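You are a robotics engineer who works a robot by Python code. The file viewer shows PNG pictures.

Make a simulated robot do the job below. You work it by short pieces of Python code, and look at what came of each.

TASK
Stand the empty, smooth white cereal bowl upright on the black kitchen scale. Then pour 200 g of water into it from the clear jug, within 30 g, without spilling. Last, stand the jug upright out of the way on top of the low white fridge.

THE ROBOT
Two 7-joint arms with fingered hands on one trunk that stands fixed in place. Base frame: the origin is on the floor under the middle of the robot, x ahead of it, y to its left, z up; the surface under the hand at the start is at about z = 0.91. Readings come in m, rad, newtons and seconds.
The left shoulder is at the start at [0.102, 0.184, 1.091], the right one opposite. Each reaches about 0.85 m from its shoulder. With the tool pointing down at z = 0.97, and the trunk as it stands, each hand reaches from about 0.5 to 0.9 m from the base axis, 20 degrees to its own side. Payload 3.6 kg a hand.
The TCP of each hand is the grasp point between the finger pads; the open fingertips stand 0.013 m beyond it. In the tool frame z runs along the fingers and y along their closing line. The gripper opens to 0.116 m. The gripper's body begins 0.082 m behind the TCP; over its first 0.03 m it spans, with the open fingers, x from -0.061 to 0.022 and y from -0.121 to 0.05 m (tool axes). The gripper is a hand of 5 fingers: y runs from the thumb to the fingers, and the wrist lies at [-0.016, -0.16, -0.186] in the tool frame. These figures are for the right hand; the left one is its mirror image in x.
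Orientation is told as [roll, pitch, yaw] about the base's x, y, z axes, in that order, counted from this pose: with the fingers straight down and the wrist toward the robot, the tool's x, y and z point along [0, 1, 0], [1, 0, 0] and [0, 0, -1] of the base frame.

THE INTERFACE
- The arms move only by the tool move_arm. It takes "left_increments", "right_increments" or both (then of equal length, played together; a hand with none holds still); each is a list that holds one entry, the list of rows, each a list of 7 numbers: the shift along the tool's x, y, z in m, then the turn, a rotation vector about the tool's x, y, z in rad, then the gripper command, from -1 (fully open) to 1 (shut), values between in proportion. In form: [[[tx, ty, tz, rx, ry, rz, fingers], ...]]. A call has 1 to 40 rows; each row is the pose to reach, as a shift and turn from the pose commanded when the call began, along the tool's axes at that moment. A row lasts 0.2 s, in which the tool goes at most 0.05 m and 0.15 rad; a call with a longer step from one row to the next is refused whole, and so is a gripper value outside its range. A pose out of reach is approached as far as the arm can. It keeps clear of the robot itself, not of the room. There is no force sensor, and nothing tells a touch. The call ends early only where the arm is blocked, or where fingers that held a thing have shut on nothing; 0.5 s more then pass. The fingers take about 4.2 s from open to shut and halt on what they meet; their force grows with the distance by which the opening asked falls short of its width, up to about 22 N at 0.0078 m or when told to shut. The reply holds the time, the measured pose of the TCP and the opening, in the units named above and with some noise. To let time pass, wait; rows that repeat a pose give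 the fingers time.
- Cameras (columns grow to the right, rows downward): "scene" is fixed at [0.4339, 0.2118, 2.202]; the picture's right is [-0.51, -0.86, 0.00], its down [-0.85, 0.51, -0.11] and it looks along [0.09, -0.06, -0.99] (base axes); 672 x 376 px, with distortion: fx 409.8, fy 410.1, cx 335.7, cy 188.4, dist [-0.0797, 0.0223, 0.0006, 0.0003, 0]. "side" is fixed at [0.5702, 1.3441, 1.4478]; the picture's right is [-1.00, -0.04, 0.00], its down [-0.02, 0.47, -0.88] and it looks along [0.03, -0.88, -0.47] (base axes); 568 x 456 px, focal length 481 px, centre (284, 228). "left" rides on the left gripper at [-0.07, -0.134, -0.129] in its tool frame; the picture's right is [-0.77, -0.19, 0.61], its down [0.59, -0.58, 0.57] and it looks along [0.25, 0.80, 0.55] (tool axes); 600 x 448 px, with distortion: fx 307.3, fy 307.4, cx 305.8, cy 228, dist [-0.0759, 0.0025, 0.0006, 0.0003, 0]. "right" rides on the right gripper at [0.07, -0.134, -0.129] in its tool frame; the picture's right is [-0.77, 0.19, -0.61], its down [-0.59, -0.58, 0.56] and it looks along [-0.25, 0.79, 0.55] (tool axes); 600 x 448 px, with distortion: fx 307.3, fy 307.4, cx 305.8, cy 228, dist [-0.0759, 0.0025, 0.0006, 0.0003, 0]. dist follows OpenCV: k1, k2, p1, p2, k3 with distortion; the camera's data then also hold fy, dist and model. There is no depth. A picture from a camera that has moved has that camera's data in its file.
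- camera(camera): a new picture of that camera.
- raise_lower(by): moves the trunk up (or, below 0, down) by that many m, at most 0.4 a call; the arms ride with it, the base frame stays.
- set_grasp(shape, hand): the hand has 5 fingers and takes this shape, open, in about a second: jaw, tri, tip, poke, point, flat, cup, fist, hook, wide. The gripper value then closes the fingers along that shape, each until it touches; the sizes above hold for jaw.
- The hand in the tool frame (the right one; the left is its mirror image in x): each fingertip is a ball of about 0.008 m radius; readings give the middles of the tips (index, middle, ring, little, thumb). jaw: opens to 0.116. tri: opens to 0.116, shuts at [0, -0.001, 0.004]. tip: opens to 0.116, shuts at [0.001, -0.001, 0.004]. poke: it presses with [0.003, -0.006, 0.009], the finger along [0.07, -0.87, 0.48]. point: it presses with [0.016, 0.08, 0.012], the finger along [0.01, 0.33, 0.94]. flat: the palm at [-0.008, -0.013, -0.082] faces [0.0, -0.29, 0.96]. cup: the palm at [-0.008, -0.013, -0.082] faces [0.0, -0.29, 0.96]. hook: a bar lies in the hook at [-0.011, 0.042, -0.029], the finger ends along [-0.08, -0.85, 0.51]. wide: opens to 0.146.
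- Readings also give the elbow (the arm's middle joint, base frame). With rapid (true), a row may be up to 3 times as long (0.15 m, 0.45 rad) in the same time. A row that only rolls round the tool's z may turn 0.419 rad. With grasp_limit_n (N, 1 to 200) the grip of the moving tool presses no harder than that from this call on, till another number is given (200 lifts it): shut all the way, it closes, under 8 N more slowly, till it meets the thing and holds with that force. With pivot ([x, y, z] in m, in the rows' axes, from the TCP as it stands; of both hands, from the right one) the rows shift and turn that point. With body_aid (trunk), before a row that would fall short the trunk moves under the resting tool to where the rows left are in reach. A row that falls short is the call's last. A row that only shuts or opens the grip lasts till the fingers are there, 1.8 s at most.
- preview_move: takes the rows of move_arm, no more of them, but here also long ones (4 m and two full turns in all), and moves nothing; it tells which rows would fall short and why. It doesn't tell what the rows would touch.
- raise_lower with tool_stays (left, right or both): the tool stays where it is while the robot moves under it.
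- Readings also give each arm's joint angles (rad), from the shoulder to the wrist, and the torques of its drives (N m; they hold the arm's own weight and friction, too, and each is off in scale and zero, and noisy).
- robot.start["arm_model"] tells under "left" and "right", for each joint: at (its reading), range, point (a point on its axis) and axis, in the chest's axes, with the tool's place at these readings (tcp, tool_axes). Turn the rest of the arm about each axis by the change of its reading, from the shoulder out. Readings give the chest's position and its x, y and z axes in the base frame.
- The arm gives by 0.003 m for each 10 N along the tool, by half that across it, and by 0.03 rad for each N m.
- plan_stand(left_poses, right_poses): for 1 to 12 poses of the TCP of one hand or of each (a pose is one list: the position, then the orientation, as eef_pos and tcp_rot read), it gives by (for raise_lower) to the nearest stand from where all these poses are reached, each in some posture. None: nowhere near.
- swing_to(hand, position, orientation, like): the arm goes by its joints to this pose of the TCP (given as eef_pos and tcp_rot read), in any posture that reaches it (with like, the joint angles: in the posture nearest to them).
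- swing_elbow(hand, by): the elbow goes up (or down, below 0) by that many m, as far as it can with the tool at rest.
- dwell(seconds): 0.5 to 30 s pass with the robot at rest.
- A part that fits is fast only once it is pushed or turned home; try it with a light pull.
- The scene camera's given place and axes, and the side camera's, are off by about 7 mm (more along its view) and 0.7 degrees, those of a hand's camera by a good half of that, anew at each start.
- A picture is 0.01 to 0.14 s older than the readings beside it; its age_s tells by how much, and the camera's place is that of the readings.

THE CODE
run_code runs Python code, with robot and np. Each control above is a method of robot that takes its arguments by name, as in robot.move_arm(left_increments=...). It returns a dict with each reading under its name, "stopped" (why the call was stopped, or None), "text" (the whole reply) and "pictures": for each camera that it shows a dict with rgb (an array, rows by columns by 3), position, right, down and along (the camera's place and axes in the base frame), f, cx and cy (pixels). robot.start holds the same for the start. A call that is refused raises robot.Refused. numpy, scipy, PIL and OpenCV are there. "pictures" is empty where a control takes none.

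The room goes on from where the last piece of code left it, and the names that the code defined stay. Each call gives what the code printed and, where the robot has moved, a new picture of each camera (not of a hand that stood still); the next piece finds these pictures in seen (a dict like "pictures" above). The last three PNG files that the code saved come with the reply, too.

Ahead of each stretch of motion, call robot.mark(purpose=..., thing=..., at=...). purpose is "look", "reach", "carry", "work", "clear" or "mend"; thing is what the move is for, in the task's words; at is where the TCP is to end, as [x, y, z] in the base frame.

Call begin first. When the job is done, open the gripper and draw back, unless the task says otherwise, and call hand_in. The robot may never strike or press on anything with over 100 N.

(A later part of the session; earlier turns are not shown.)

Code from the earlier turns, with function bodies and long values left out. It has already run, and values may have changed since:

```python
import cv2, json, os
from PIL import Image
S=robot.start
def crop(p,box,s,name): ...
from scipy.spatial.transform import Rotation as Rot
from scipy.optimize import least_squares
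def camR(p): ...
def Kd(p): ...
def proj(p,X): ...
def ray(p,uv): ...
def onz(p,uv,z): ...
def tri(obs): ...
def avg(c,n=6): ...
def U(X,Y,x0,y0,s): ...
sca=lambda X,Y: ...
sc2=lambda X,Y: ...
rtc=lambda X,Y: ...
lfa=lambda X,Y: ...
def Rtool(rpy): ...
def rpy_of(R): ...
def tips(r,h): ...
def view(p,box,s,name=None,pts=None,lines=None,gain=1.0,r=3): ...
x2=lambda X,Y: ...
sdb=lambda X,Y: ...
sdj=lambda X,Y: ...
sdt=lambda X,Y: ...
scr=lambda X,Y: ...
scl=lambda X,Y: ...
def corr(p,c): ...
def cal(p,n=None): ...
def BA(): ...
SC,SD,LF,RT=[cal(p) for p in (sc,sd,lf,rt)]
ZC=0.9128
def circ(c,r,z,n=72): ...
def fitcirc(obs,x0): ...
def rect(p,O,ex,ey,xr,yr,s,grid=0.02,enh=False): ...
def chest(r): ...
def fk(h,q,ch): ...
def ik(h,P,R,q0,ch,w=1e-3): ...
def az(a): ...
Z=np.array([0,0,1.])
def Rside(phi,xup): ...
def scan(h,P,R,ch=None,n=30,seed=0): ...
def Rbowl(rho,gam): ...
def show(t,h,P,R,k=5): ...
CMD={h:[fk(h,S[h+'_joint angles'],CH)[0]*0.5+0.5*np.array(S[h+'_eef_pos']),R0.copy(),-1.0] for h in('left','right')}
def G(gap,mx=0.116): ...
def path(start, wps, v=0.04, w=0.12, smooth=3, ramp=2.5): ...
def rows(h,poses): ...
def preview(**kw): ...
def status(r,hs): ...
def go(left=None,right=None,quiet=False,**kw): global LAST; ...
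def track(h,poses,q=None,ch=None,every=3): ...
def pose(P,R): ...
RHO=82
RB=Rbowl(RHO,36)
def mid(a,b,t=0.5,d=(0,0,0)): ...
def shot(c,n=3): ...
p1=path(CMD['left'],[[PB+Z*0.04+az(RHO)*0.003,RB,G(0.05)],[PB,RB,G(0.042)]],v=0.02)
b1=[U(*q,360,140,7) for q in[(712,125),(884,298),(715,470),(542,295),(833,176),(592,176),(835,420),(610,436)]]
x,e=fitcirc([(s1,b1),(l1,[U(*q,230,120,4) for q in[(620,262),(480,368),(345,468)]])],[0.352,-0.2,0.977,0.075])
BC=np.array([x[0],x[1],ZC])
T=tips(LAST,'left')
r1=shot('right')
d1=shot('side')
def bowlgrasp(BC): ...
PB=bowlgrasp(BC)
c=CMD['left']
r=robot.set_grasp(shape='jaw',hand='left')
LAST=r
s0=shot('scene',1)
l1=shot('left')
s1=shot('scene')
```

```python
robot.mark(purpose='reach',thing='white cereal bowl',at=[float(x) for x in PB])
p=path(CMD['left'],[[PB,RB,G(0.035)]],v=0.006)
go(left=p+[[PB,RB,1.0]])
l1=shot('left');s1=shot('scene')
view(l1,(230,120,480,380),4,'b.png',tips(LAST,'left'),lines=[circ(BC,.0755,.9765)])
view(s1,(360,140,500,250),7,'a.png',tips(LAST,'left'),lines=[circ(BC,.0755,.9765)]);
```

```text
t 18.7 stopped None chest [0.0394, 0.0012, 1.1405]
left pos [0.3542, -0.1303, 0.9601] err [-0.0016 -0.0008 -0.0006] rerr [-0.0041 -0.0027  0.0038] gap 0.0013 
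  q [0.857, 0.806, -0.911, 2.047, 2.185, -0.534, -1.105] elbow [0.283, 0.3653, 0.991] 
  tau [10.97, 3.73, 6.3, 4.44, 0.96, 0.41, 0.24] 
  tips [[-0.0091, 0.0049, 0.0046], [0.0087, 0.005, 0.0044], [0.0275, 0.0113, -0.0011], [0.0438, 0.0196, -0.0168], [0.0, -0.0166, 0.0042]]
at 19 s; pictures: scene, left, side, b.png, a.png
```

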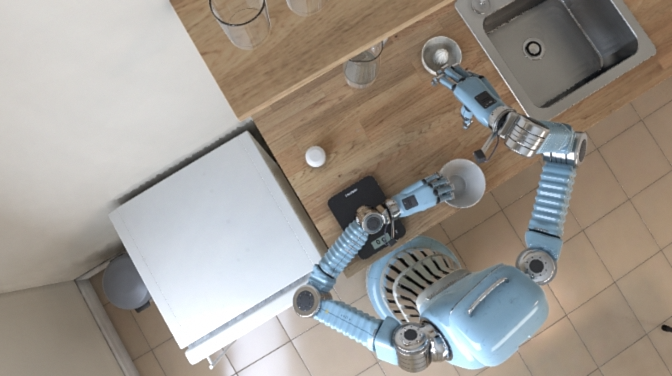

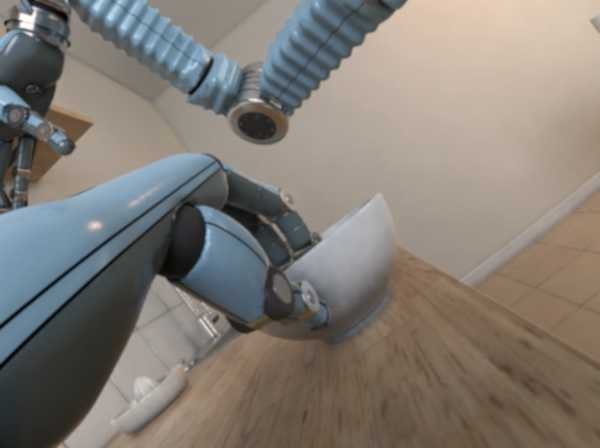

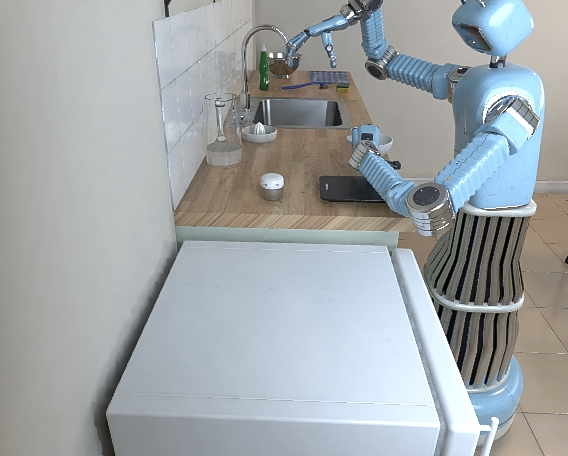

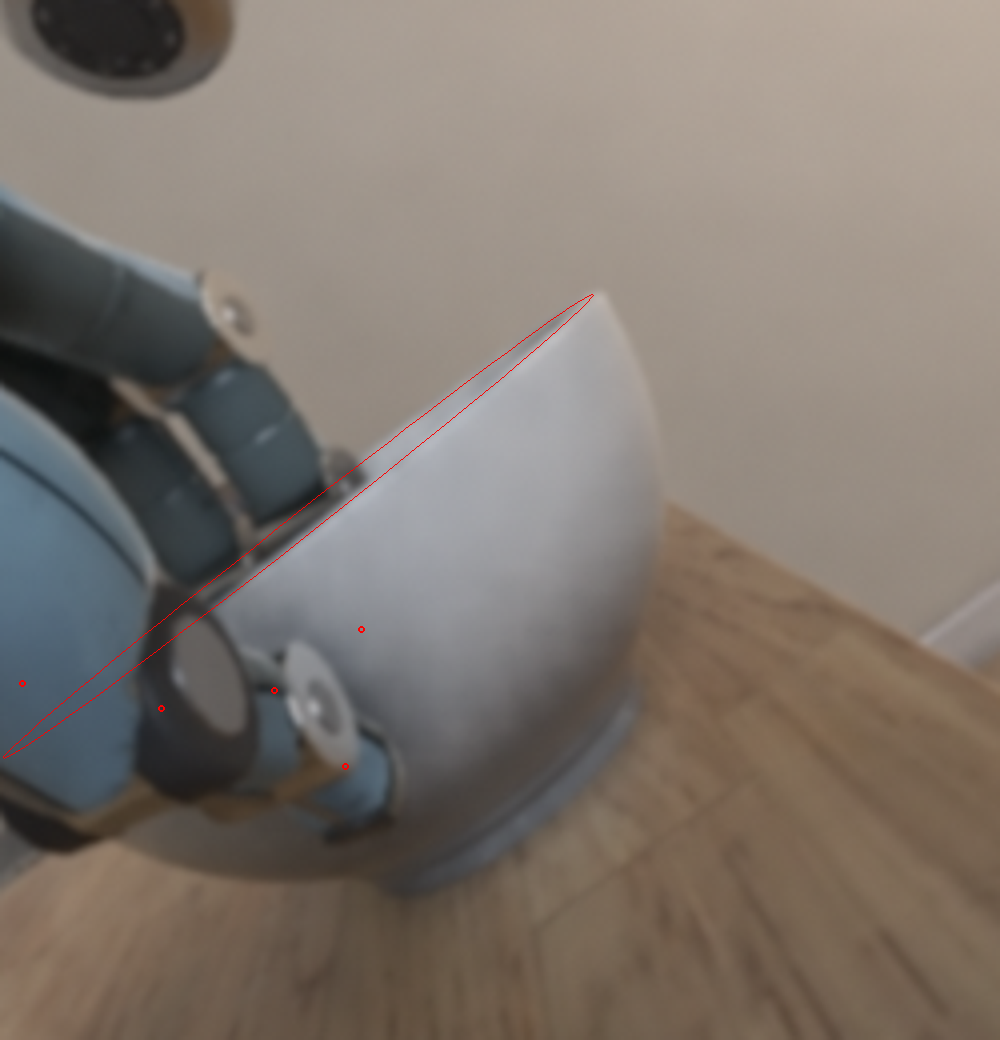

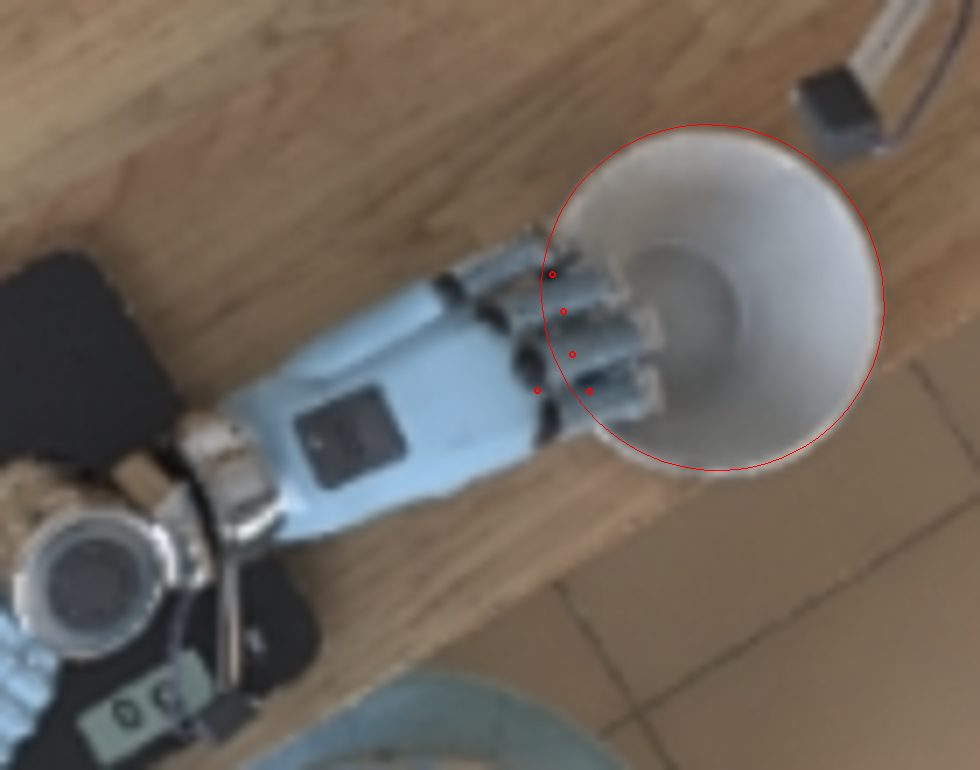

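```python
BC=np.array([0.3498,-0.1985,0.9765]); Pm=np.array(LAST['left_eef_pos']);Rm=Rtool(LAST['left_tcp_rot'])
bowl_t=(circ(BC,.0755,.9765)-Pm)@Rm; foot_t=(circ(BC,.036,.910)-Pm)@Rm
def intool(h,X): return X@Rtool(LAST[h+'_tcp_rot']).T+np.array(LAST[h+'_eef_pos'])
BT=np.array([0.43,0.099]); PP=PB+np.r_[BT-BC[:2],0.017]
robot.mark(purpose='carry',thing='white cereal bowl',at=[float(x) for x in PP])
go(left=path(CMD['left'],[[PB+[0.003,0.003,0.03],RB,1],[PB+[0.02,0.035,0.06],RB,1]],v=0.015))
l1=shot('left');s1=shot('scene')
L=[intool('left',bowl_t),intool('left',foot_t)]
view(l1,(200,140,450,400),4,'b.png',tips(LAST,'left'),lines=L);
```

```text
t 20.9 stopped None chest [0.0385, -0.0008, 1.1411]
left pos [0.3752, -0.0937, 1.0205] err [-0.0006  0.0008 -0.0002] rerr [0.0078 0.003  0.0015] gap 0.0014 
  q [0.925, 0.922, -0.782, 2.066, 2.302, -0.632, -1.028] elbow [0.2873, 0.3898, 1.0258] 
  tau [13.39, 3.4, 8.81, 2.9, 1.63, 1.28, 0.06] 
  tips [[-0.0098, 0.0049, 0.006], [0.0097, 0.0038, 0.0052], [0.0266, 0.012, -0.0005], [0.0434, 0.016, -0.0165], [-0.0003, -0.0136, 0.0036]]
at 21 s; pictures: scene, left, side, b.png
```

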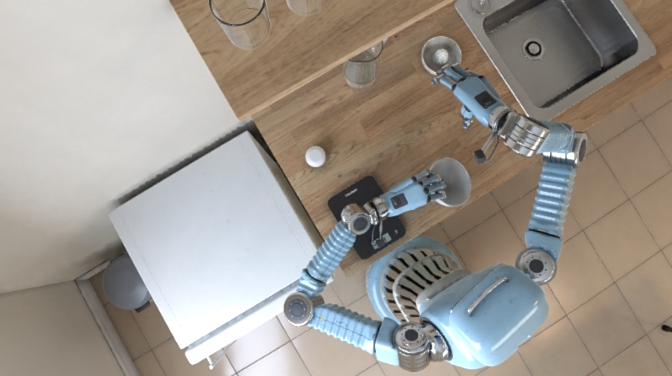

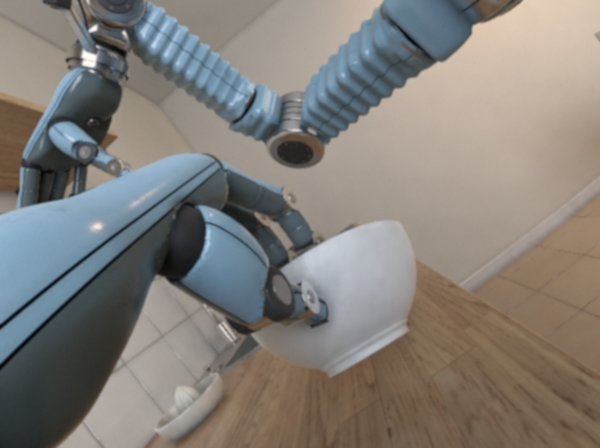

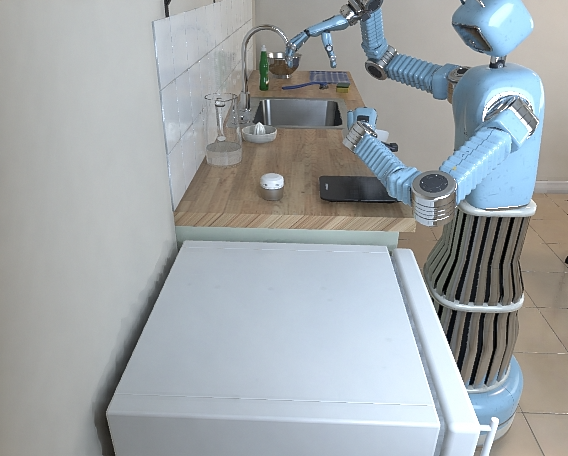

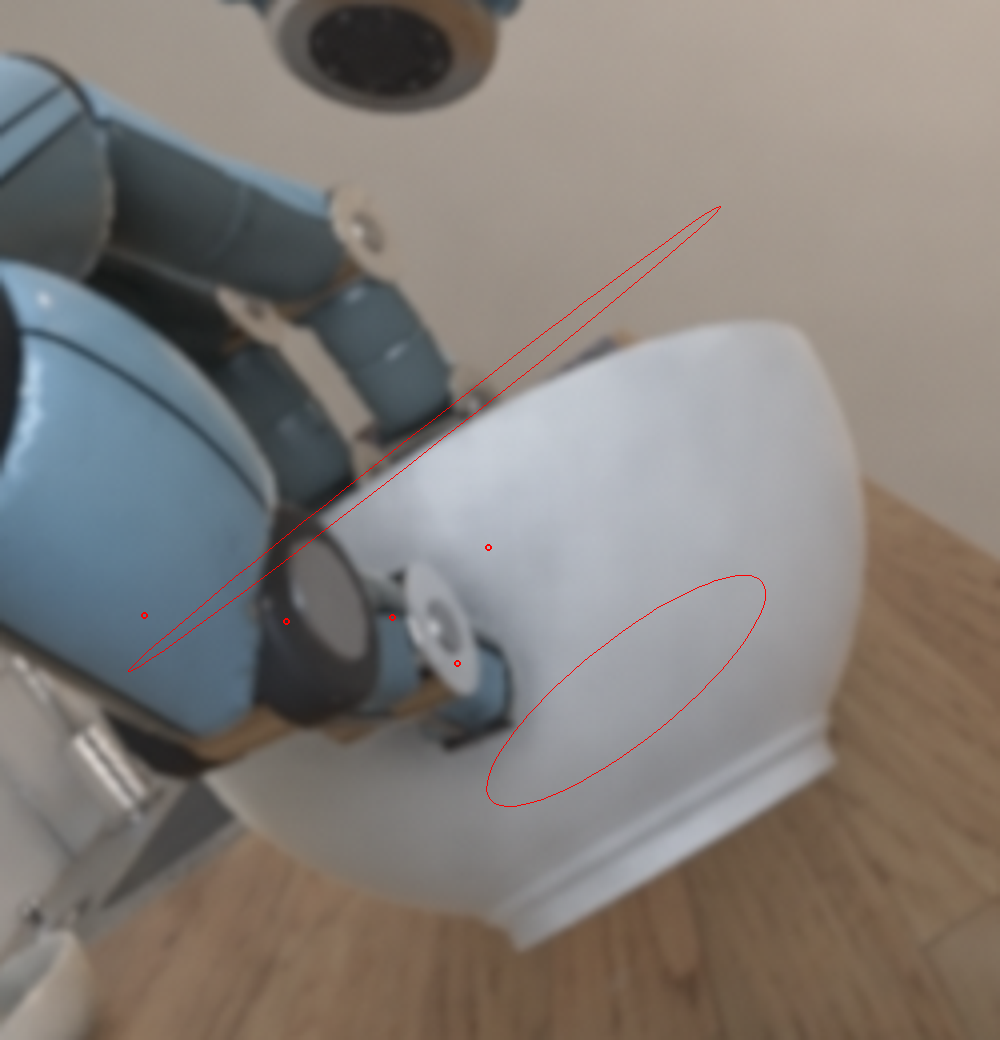

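```python
piv=np.array([0,-0.005,0.004])
def bowlpose(x,X): return Rot.from_rotvec(x[:3]).apply(X-piv)+piv+x[3:]
def fitbowl(l1,rimuv,footuv,box=(200,140,4),x0=None):
    def res(x):
        o=[]
        for X,uvs in((bowl_t,rimuv),(foot_t,footuv)):
            q=proj(l1,intool('left',bowlpose(x,X)))
            for uv in uvs: o.append(cv2.pointPolygonTest(q.astype(np.float32),tuple(map(float,U(*uv,*box))),True))
        return np.r_[o,x[3:]/0.002]
    s=least_squares(lambda y:res(y-1),1+(np.array([0.4,0,0,0,0,0]) if x0 is None else x0),diff_step=1e-4); return s.x-1,s.fun
xb,e=fitbowl(l1,[(330,507),(480,415),(620,350),(740,320),(800,335)],[(518,951),(837,762),(680,856)]); print(xb,np.degrees(xb[:3]),np.round(e,1))
L=[intool('left',bowlpose(xb,X)) for X in(bowl_t,foot_t)]
print(L[1][:,2].min())
view(l1,(200,140,450,400),3,'b.png',lines=L);view(s1,(360,140,500,250),6,'a.png',lines=L);
```

```text
[ 0.4677  0.0266 -0.0239 -0.0002 -0.0005 -0.0024] [26.7965  1.5222 -1.3707] [-0.4  0.2 -0.3 -0.9  0.4 -0.6  0.1  1.2 -0.1 -0.3 -1.2]
0.9282906335178179
at 21 s; pictures: b.png, a.png
```

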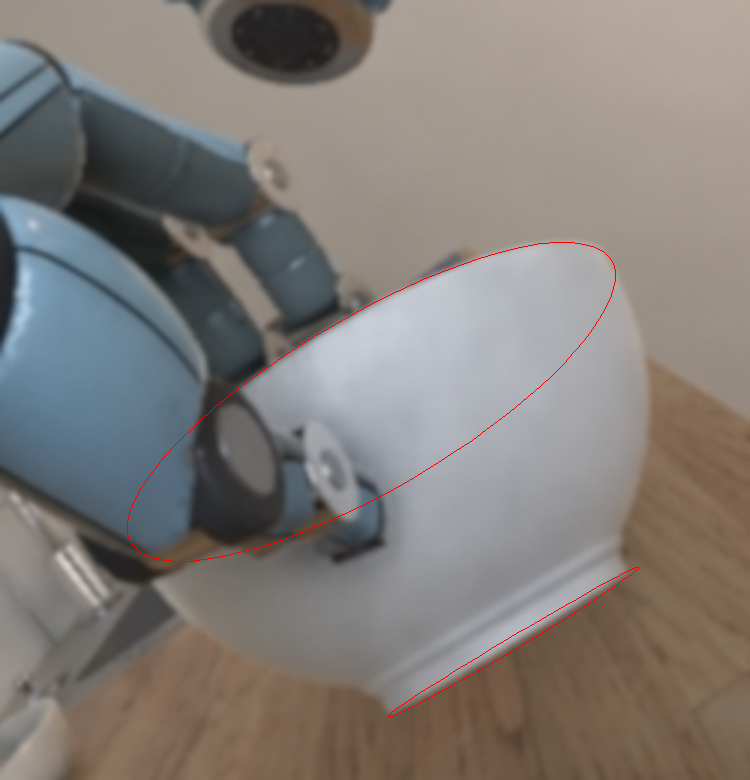

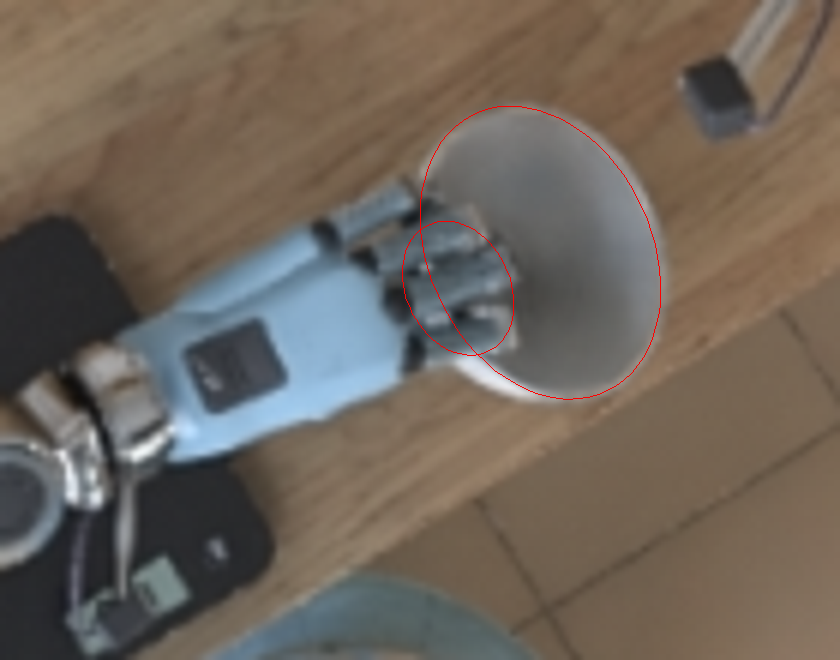

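```python
RP=Rbowl(RHO,56)
def placepose(xb,R):
    f=bowlpose(xb,foot_t)@R.T; c=f[:-1].mean(0); return np.r_[BT-c[:2],0.9265-c[2]], c[2]-f[:,2].min()
PP,dz=placepose(xb,RP); print(PP,dz)
c=CMD['left']; top=[PP+Z*0.03,RP,1]
p=path(c,[mid(c,top,0.25,(0,0,0.035)),mid(c,top,0.8,(0,0,0.025)),top],v=0.02,w=0.04)
track('left',p+[[PP,RP,1]]); t=preview(left=p)['text']; print(t)
if t.startswith('every'):
    robot.mark(purpose='carry',thing='white cereal bowl',at=[float(x) for x in PP])
    go(left=p)
    l1=shot('left');s1=shot('scene')
    L=[intool('left',bowlpose(xb,X)) for X in(bowl_t,foot_t)]
    view(l1,(200,140,450,400),4,'b.png',lines=L);view(s1,(300,150,440,280),6,'a.png',lines=L);
```

```text
[0.4317 0.1614 0.9841] 0.004388578323420517
0 [ 0.9   0.92 -0.75  2.06  2.32 -0.66 -1.05] el [0.28 0.39 1.02] wr [0.43 0.15 1.08] tcp [ 0.38 -0.09  1.02] 0.0
3 [ 0.79  0.95 -0.57  2.03  2.42 -0.8  -1.11] el [0.26 0.41 1.01] wr [0.44 0.19 1.09] tcp [ 0.39 -0.05  1.04] 0.0
6 [ 0.65  0.94 -0.38  1.94  2.51 -0.98 -1.19] el [0.23 0.42 0.99] wr [0.45 0.25 1.07] tcp [0.4  0.01 1.05] 0.0
9 [ 0.54  0.91 -0.24  1.81  2.58 -1.17 -1.26] el [0.21 0.42 0.97] wr [0.46 0.3  1.05] tcp [0.41 0.06 1.05] 0.0
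12 [ 0.49  0.88 -0.14  1.65  2.63 -1.37 -1.32] el [0.2  0.41 0.96] wr [0.47 0.35 1.02] tcp [0.42 0.11 1.04] 0.0
15 [ 0.48  0.86 -0.11  1.47  2.68 -1.53 -1.39] el [0.19 0.41 0.96] wr [0.48 0.4  0.99] tcp [0.43 0.16 1.02] 0.0
17 [ 0.47  0.81 -0.12  1.38  2.65 -1.6  -1.46] el [0.19 0.4  0.95] wr [0.48 0.4  0.96] tcp [0.43 0.16 0.98] 0.0
every row is in reach
left fingertips at the last pose, as now bent (base frame): [[0.421, 0.156, 1.015], [0.441, 0.155, 1.015], [0.457, 0.151, 1.024], [0.476, 0.16, 1.037], [0.432, 0.167, 1.001]]
t 25.0 stopped None chest [0.0389, 0.0003, 1.1425]
left pos [0.4315, 0.1629, 1.0145] err [-0.0002  0.0015  0.0004] rerr [ 0.0025  0.0008 -0.0002] gap 0.0034 
  q [0.471, 0.749, 0.03, 1.452, 2.559, -1.607, -1.3] elbow [0.1959, 0.3881, 0.9369] 
  tau [12.59, 9.22, 5.58, 5.28, 2.63, 0.74, 0.13] 
  tips [[-0.0078, 0.005, 0.0054], [0.0083, 0.0034, 0.0044], [0.0265, 0.0096, -0.0013], [0.0447, 0.0142, -0.0168], [-0.0014, -0.0146, 0.0026]]
at 25 s; pictures: scene, left, side, b.png, a.png
```

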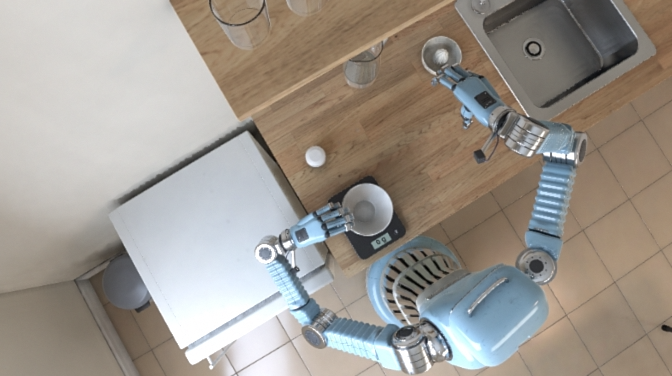

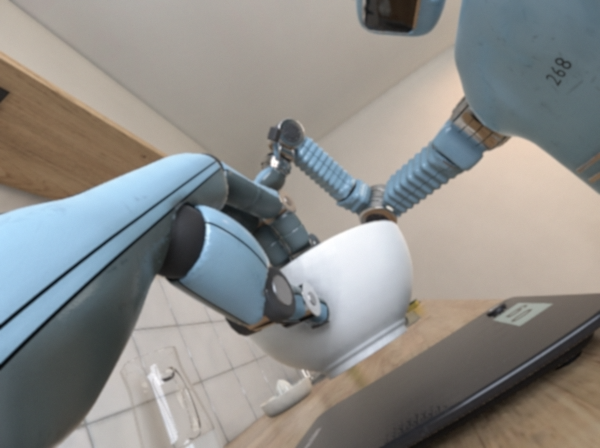

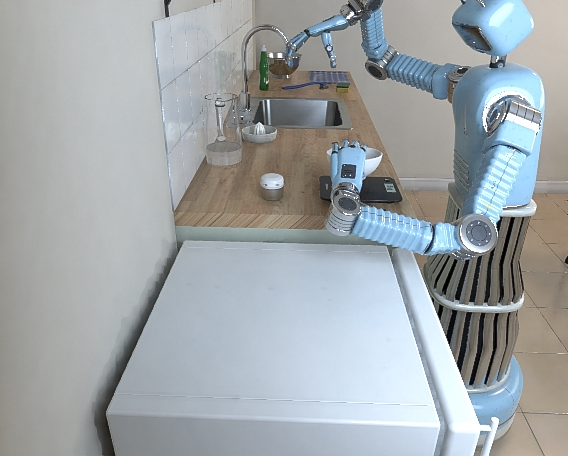

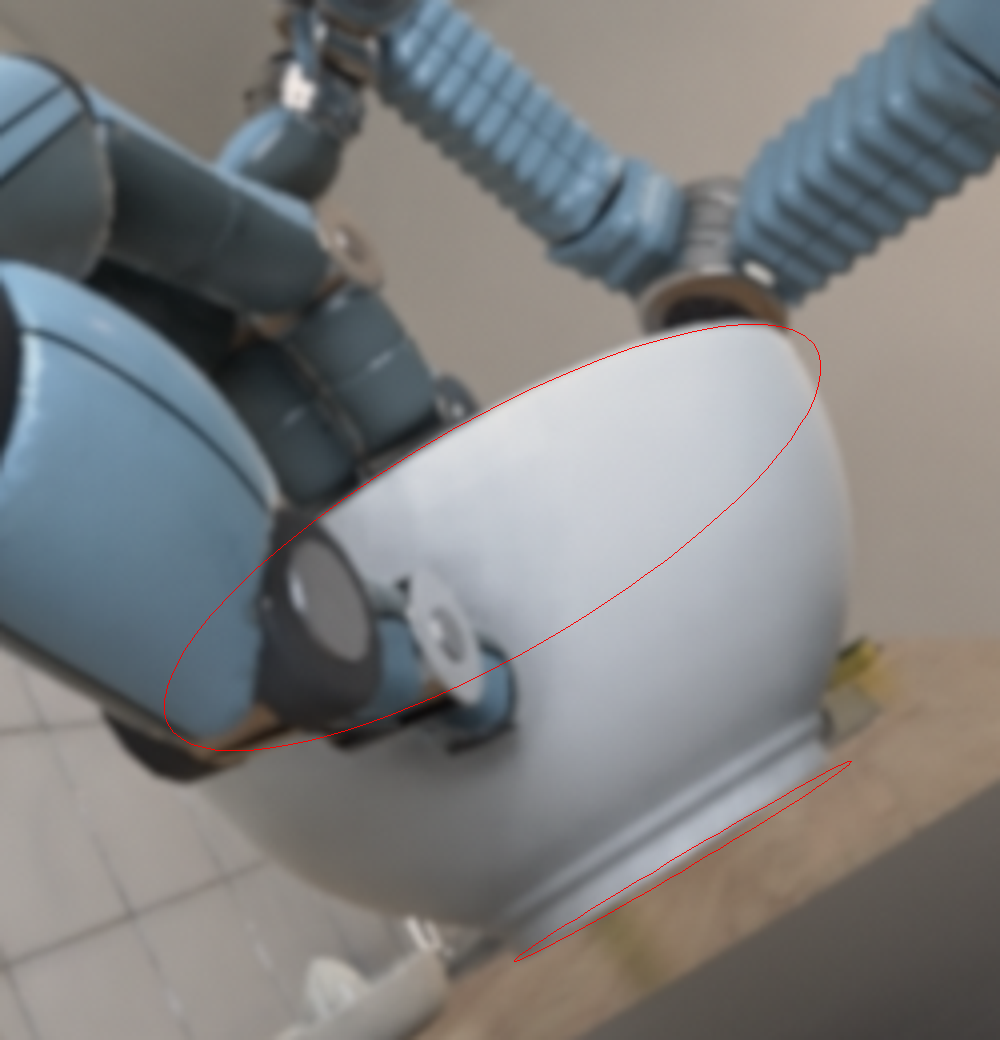

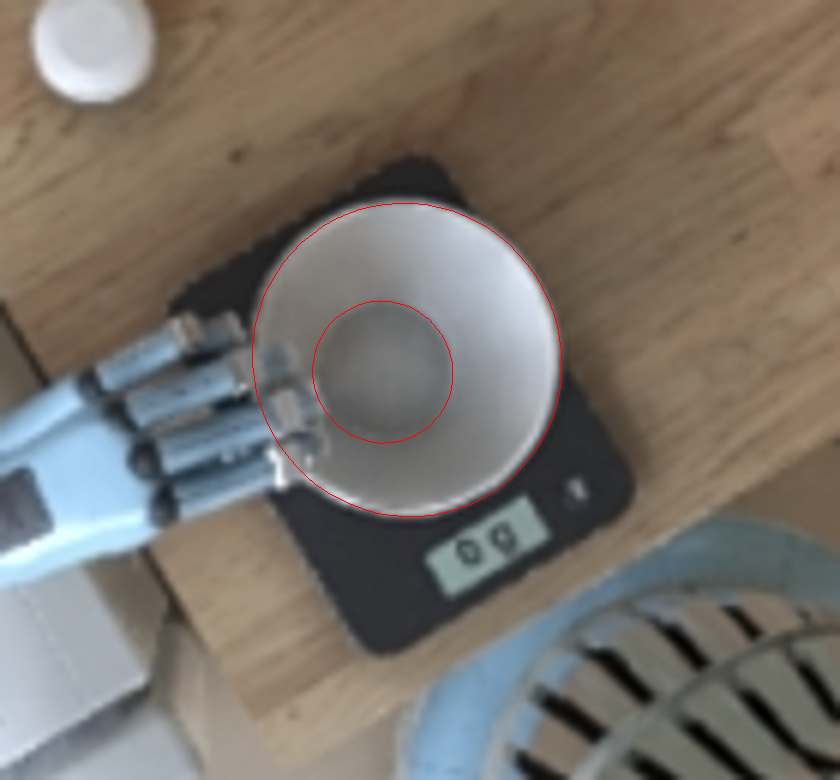

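```python
go(left=path(CMD['left'],[[PP,RP,1]],v=0.007))
l1=shot('left');s1=shot('scene')
def disp(p,s=9000): return rect(p,[0.3254,0.099,0.928],[0,-1,0],[1,0,0],(-0.045,0.045),(-0.022,0.022),s,grid=0)
disp(s1).save('a.png');view(l1,(230,200,480,420),4,'b.png');
```

```text
t 26.6 stopped None chest [0.0388, 0.0004, 1.1425]
left pos [0.4315, 0.1618, 0.984] err [-0.0002  0.0004 -0.0001] rerr [0.0005 0.0005 0.0006] gap 0.0032 
  q [0.457, 0.716, 0.016, 1.393, 2.525, -1.655, -1.361] elbow [0.1929, 0.3848, 0.9271] 
  tau [11.61, 8.29, 5.44, 5.46, 2.52, 0.46, 0.08] 
  tips [[-0.0078, 0.005, 0.0054], [0.0083, 0.0034, 0.0044], [0.0265, 0.0096, -0.0013], [0.0447, 0.0142, -0.0168], [-0.0014, -0.0146, 0.0026]]
at 27 s; pictures: scene, left, side, a.png, b.png
```

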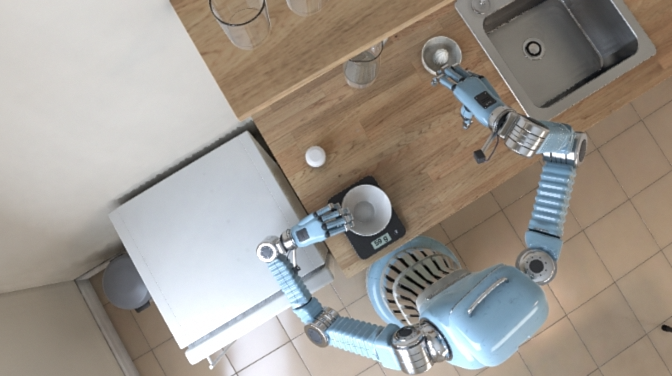

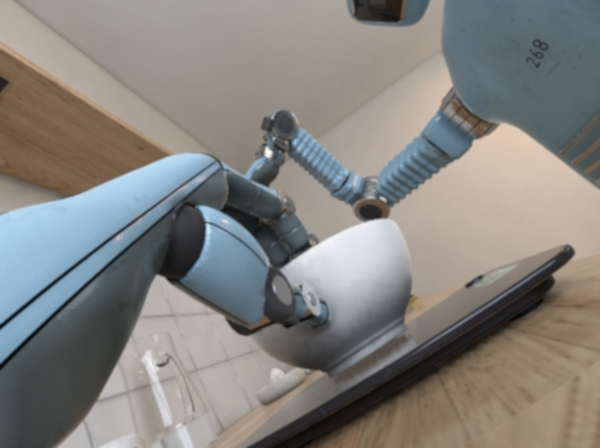

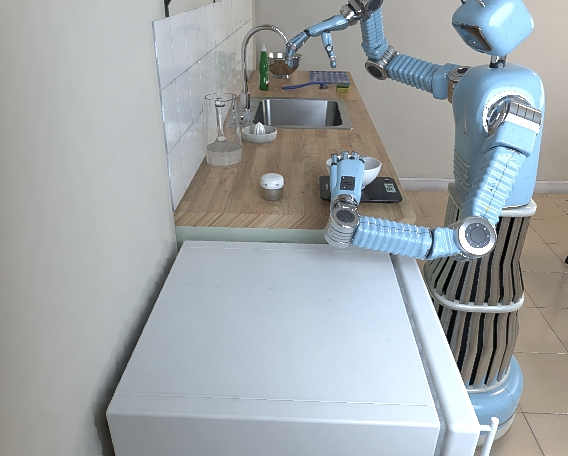

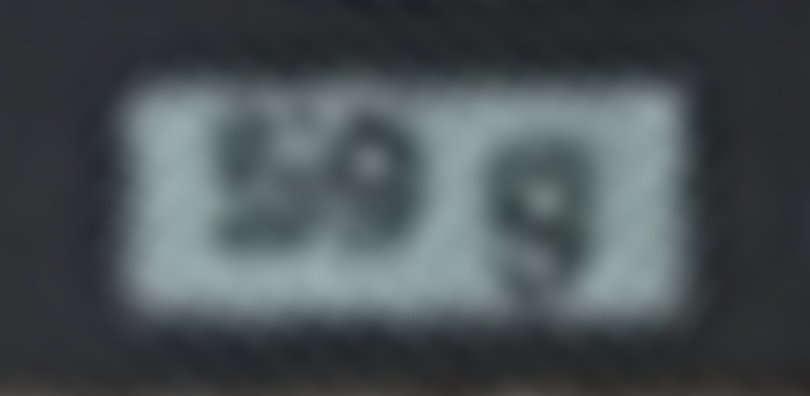

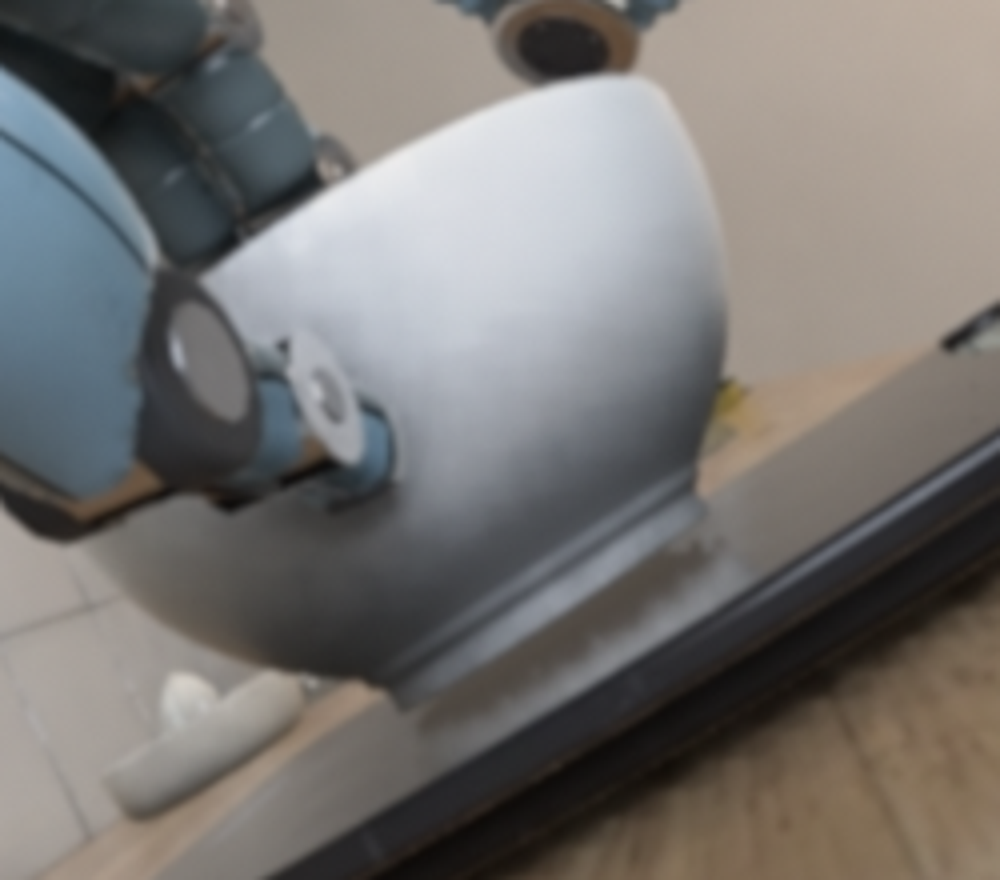

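```python
P2=PP+np.array([0,0.003,-0.0065])
robot.mark(purpose='carry',thing='white cereal bowl',at=[float(x) for x in P2])
go(left=path(CMD['left'],[[P2,RP,1]],v=0.005,ramp=1.5),quiet=True)
robot.mark(purpose='clear',thing='white cereal bowl',at=[0.42,0.29,1.12])
go(left=[[P2,RP,G(0.05)]])
# camera pose in the tool frame
CT={}
for h,p in(('left',l1),('right',shot('right',1))):
    if h=='left': p=shot('left',1)
    R=Rtool(LAST[h+'_tcp_rot']); CT[h]=(p,(p['position']-LAST[h+'_eef_pos'])@R,camR(p)@R)
def vcam(h,P,R):
    p,t,A=CT[h]; q=dict(p); q['position']=P+R@t; q['right'],q['down'],q['along']=A@R.T; return q
for rho,g,P in[(85,0,[.42,.29,1.12]),(85,12,[.42,.28,1.12]),(95,12,[.40,.28,1.12]),(105,12,[.39,.27,1.12])]:
    v=vcam('left',np.array(P),Rbowl(rho,g)); print(rho,g,v['position'],np.round(proj(v,[[.325,.099,.928],[.43,.099,.99],[.46,.08,1.02]])).tolist())
    track('left',path(CMD['left'],[[np.array(P),Rbowl(rho,g),0]]),every=30)
```

```text
t 29.1 stopped None chest [0.0387, 0.0003, 1.1425]
left pos [0.4317, 0.1629, 0.9776] err [-0.     -0.0015  0.    ] rerr [ 0.0013 -0.0007  0.0023] gap 0.0512 
  q [0.457, 0.707, 0.014, 1.365, 2.522, -1.676, -1.379] elbow [0.1946, 0.3809, 0.9251] 
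  tau [10.94, 8.99, 4.67, 4.88, 1.74, 0.26, 0.06] 
  tips [[-0.0088, 0.0333, 0.0046], [0.0107, 0.0332, 0.0058], [0.0277, 0.0336, -0.0004], [0.0443, 0.0367, -0.0175], [0.0003, -0.0342, 0.0047]]
85 0 [0.3625 0.4252 1.2452] [[403.0, 216.0], [323.0, 240.0], [289.0, 235.0]]
0 [ 0.46  0.72  0.04  1.38  2.5  -1.68 -1.35] el [0.19 0.39 0.93] wr [0.48 0.41 0.96] tcp [0.43 0.17 0.98] 0.0
10 [ 0.91  1.34 -0.06  1.48  2.28 -1.91 -0.99] el [0.22 0.47 1.14] wr [0.45 0.45 1.31] tcp [0.42 0.29 1.12] 0.0
85 12 [0.3645 0.4383 1.2155] [[433.0, 253.0], [346.0, 273.0], [312.0, 265.0]]
0 [ 0.46  0.72  0.04  1.38  2.5  -1.68 -1.34] el [0.19 0.39 0.93] wr [0.48 0.41 0.96] tcp [0.43 0.17 0.98] 0.0
8 [ 0.8   1.24  0.08  1.44  2.35 -1.89 -0.98] el [0.22 0.46 1.1 ] wr [0.45 0.47 1.27] tcp [0.42 0.28 1.12] 0.0
95 12 [0.3178 0.4263 1.2155] [[445.0, 253.0], [352.0, 266.0], [320.0, 256.0]]
0 [ 0.45  0.72  0.04  1.39  2.5  -1.67 -1.35] el [0.19 0.39 0.93] wr [0.48 0.41 0.96] tcp [0.43 0.17 0.98] 0.0
9 [ 0.59  1.23  0.34  1.64  2.29 -1.79 -0.8 ] el [0.18 0.48 1.07] wr [0.4  0.48 1.27] tcp [0.4  0.28 1.12] 0.0
105 12 [0.2837 0.3998 1.2155] [[466.0, 256.0], [366.0, 261.0], [334.0, 246.0]]
0 [ 0.45  0.72  0.04  1.4   2.5  -1.66 -1.34] el [0.19 0.39 0.93] wr [0.48 0.41 0.96] tcp [0.43 0.17 0.98] 0.0
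9 [ 0.37  1.3   0.48  1.81  2.29 -1.58 -0.7 ] el [0.14 0.49 1.08] wr [0.36 0.46 1.27] tcp [0.39 0.27 1.12] 0.0
at 29 s; pictures: scene, left, side
```

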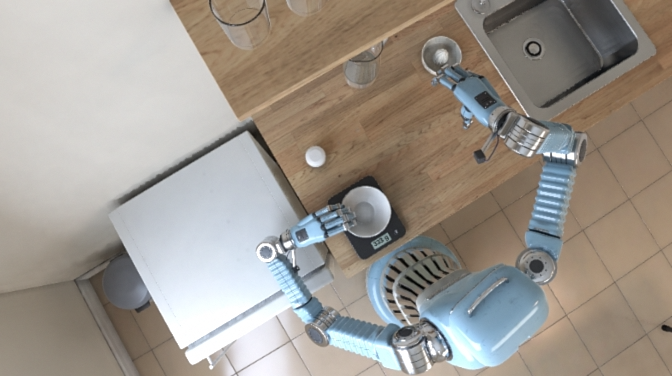

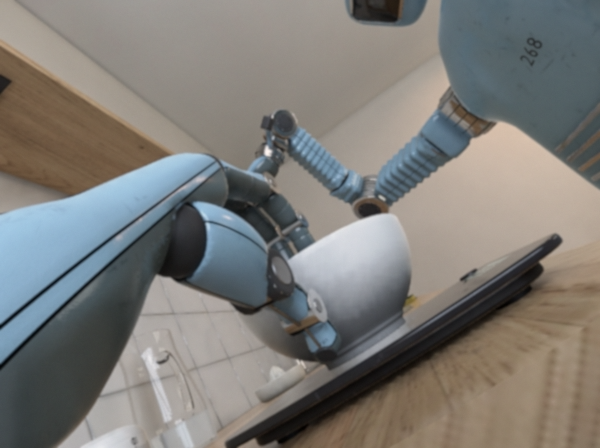

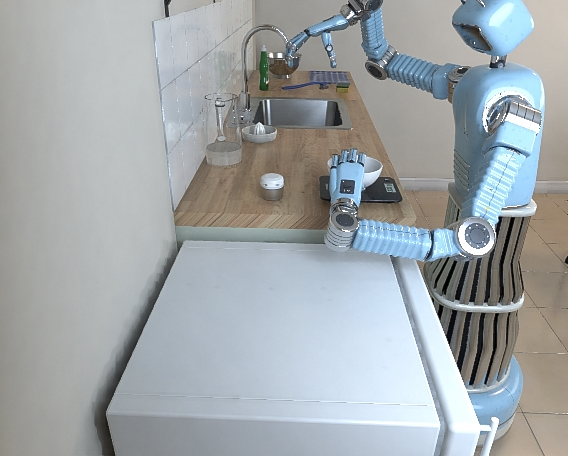

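```python
PL=np.array([0.41,0.28,1.12]);RL=Rbowl(92,12)
robot.mark(purpose='clear',thing='white cereal bowl',at=[float(x) for x in PL])
p=path(CMD['left'],[[P2+az(RHO)*0.06+Z*0.04,RP,G(0.075)],[PL,RL,-1]],v=0.02,w=0.1,smooth=2)
go(left=p)
l1=shot('left');s1=shot('scene')
def both(l,s,name='a.png'):
    a=disp(l,6000);b=disp(s,6000); im=Image.new('RGB',(a.width*2,a.height)); im.paste(a,(0,0));im.paste(b,(a.width,0)); im.save(name)
both(l1,s1)
view(s1,(300,150,440,280),6,'b.png',lines=[circ(BT,.0755,.994)]);view(l1,(280,180,500,340),4,'c.png',lines=[circ(BT,.0755,.994)]);
```

```text
t 32.3 stopped None chest [0.0391, 0.0011, 1.1408]
left pos [0.4097, 0.2806, 1.1188] err [-0.0003  0.0006 -0.0012] rerr [ 0.0005 -0.0019  0.0043] gap 0.1162 
  q [0.613, 1.381, 0.14, 1.566, 2.426, -1.709, -0.969] elbow [0.1741, 0.4875, 1.1132] 
  tau [8.81, 11.64, 6.63, 0.51, 1.51, 0.76, 0.04] 
  tips [[-0.009, 0.0663, 0.0049], [0.0103, 0.0658, 0.0051], [0.0287, 0.0662, 0.0003], [0.0446, 0.0658, -0.0193], [0.0002, -0.0669, 0.0048]]
at 32 s; pictures: scene, left, side, a.png, b.png, c.png
```

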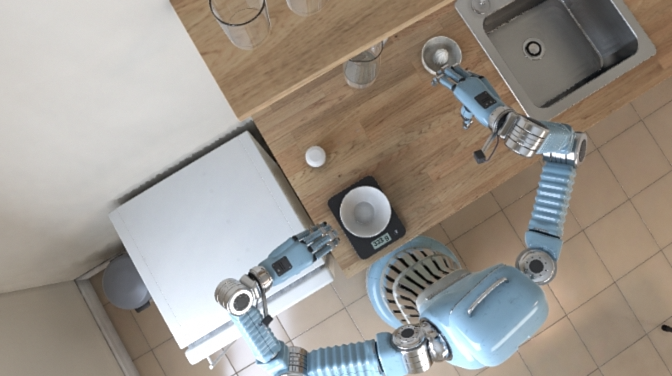

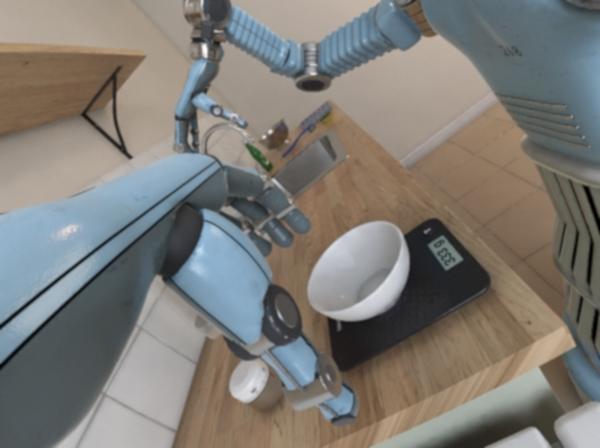

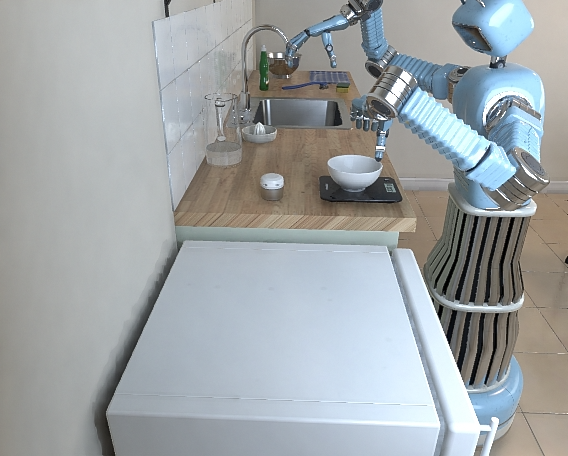

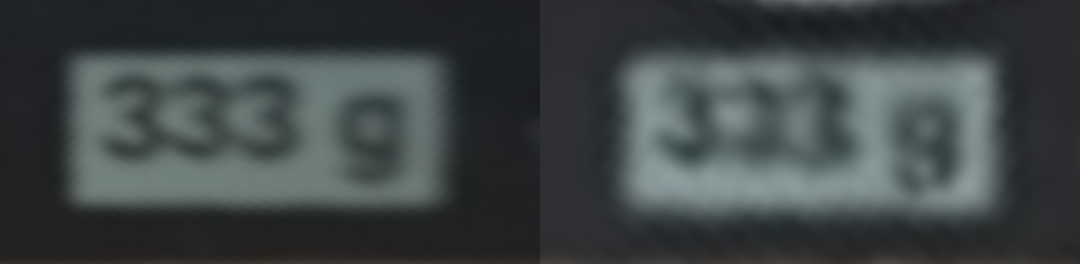

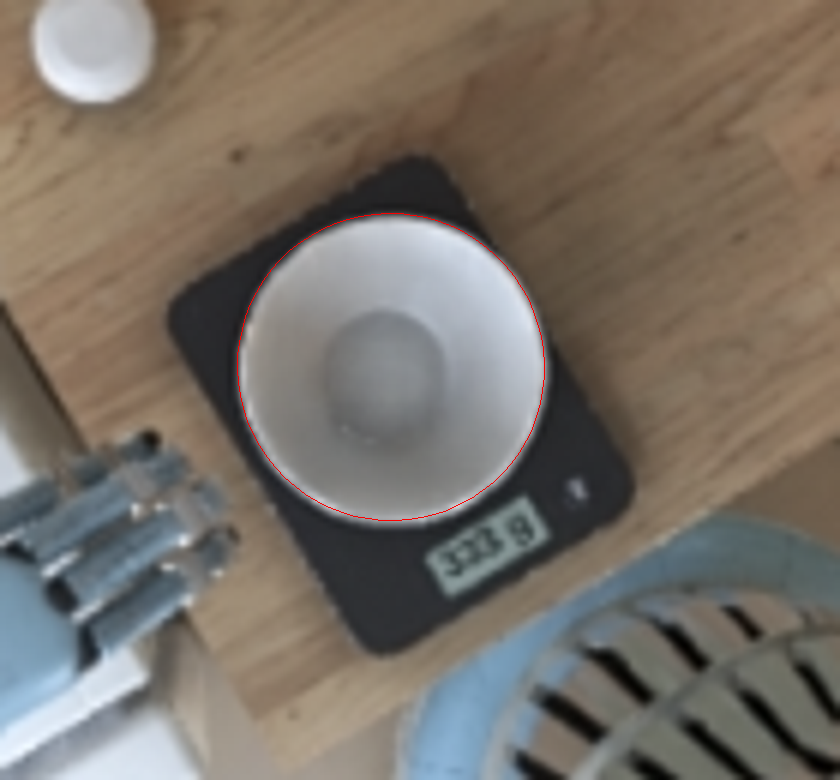

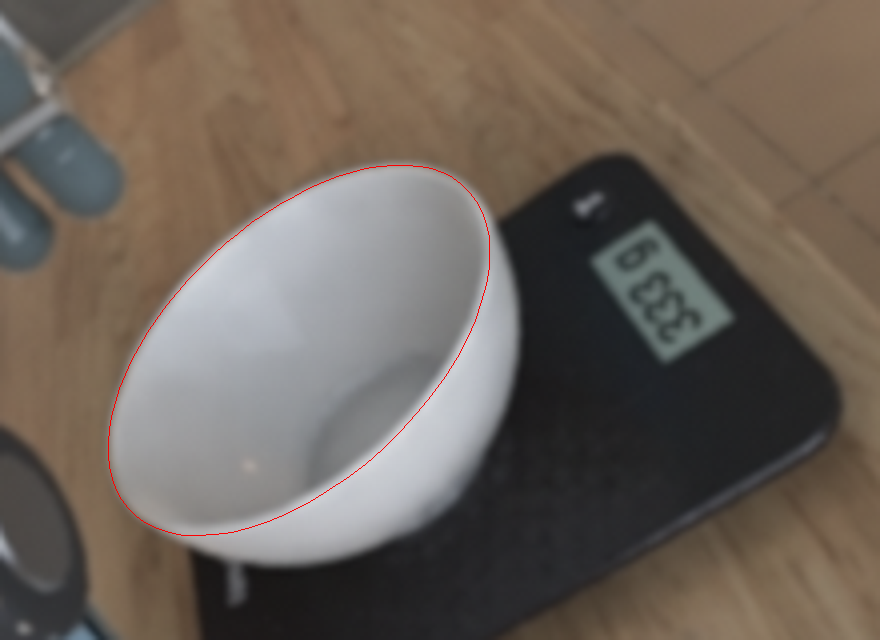

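```python
BT=np.array([0.4293,0.099])
rect(SD,np.array(S['left_eef_pos'])+[0,0.008,0],[1,0,0],[0,0,1],(-0.12,0.10),(-0.02,0.14),4500,grid=0.01).save('a.png')
rect(SD,np.array(S['right_eef_pos'])+[0,0.008,0],[1,0,0],[0,0,1],(-0.12,0.10),(-0.02,0.14),4500,grid=0.01).save('b.png')
# water model
zs=np.arange(0.006,0.207,0.001); rin=np.interp(zs,[0,0.01,0.045,0.07,0.12,0.17,0.207],[0.049,0.052,0.055,0.054,0.049,0.0445,0.047])
gx=np.arange(-0.065,0.065,0.001)+0.0005; XX,YY=np.meshgrid(gx,gx)
vox=np.concatenate([np.c_[XX[m],YY[m],np.full(m.sum(),z)] for z,r in zip(zs,rin) for m in[XX**2+YY**2<r*r]])
print('start ml',(vox[:,2]<0.05).sum()/1000,'cap',len(vox)/1000)
for th in range(60,96,2):
    t=np.radians(th); hgt=lambda x,z:z*np.cos(t)-x*np.sin(t)
    crest=max(hgt(0.060,0.207),hgt(0.0445,0.17),hgt(0.048,0.185)); m=hgt(vox[:,0],vox[:,2])<crest; m2=hgt(vox[:,0],vox[:,2])<hgt(0.06,0.207)
    print(th,m.sum()/1000,m2.sum()/1000,vox[m].mean(0) if m.any() else'')
```

```text
start ml 404.232 cap 1585.776
60 821.788 821.788 [0.011  0.     0.0605]
62 751.68 747.298 [0.0133 0.     0.0593]
64 687.84 669.1 [0.0157 0.     0.0586]
66 623.094 590.112 [0.0182 0.     0.058 ]
68 558.65 512.626 [0.0208 0.     0.0576]
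70 495.126 437.226 [0.0234 0.     0.0571]
72 433.576 365.05 [0.026  0.     0.0567]
74 373.694 296.784 [0.0286 0.     0.0563]
76 315.64 232.674 [0.0313 0.     0.0558]
78 265.682 174.458 [0.0338 0.     0.0559]
80 220.364 122.024 [0.0361 0.     0.056 ]
82 177.918 76.366 [0.0385 0.     0.0564]
84 137.976 39.25 [0.0409 0.     0.0569]
86 101.308 12.408 [0.0432 0.     0.0578]
88 68.472 0.116 [0.0456 0.     0.0598]
90 44.594 0.0 [0.0475 0.     0.0666]
92 17.998 0.0 [0.0496 0.     0.0787]
94 5.208 0.0 [0.0485 0.     0.1274]
at 32 s; pictures: a.png, b.png
```

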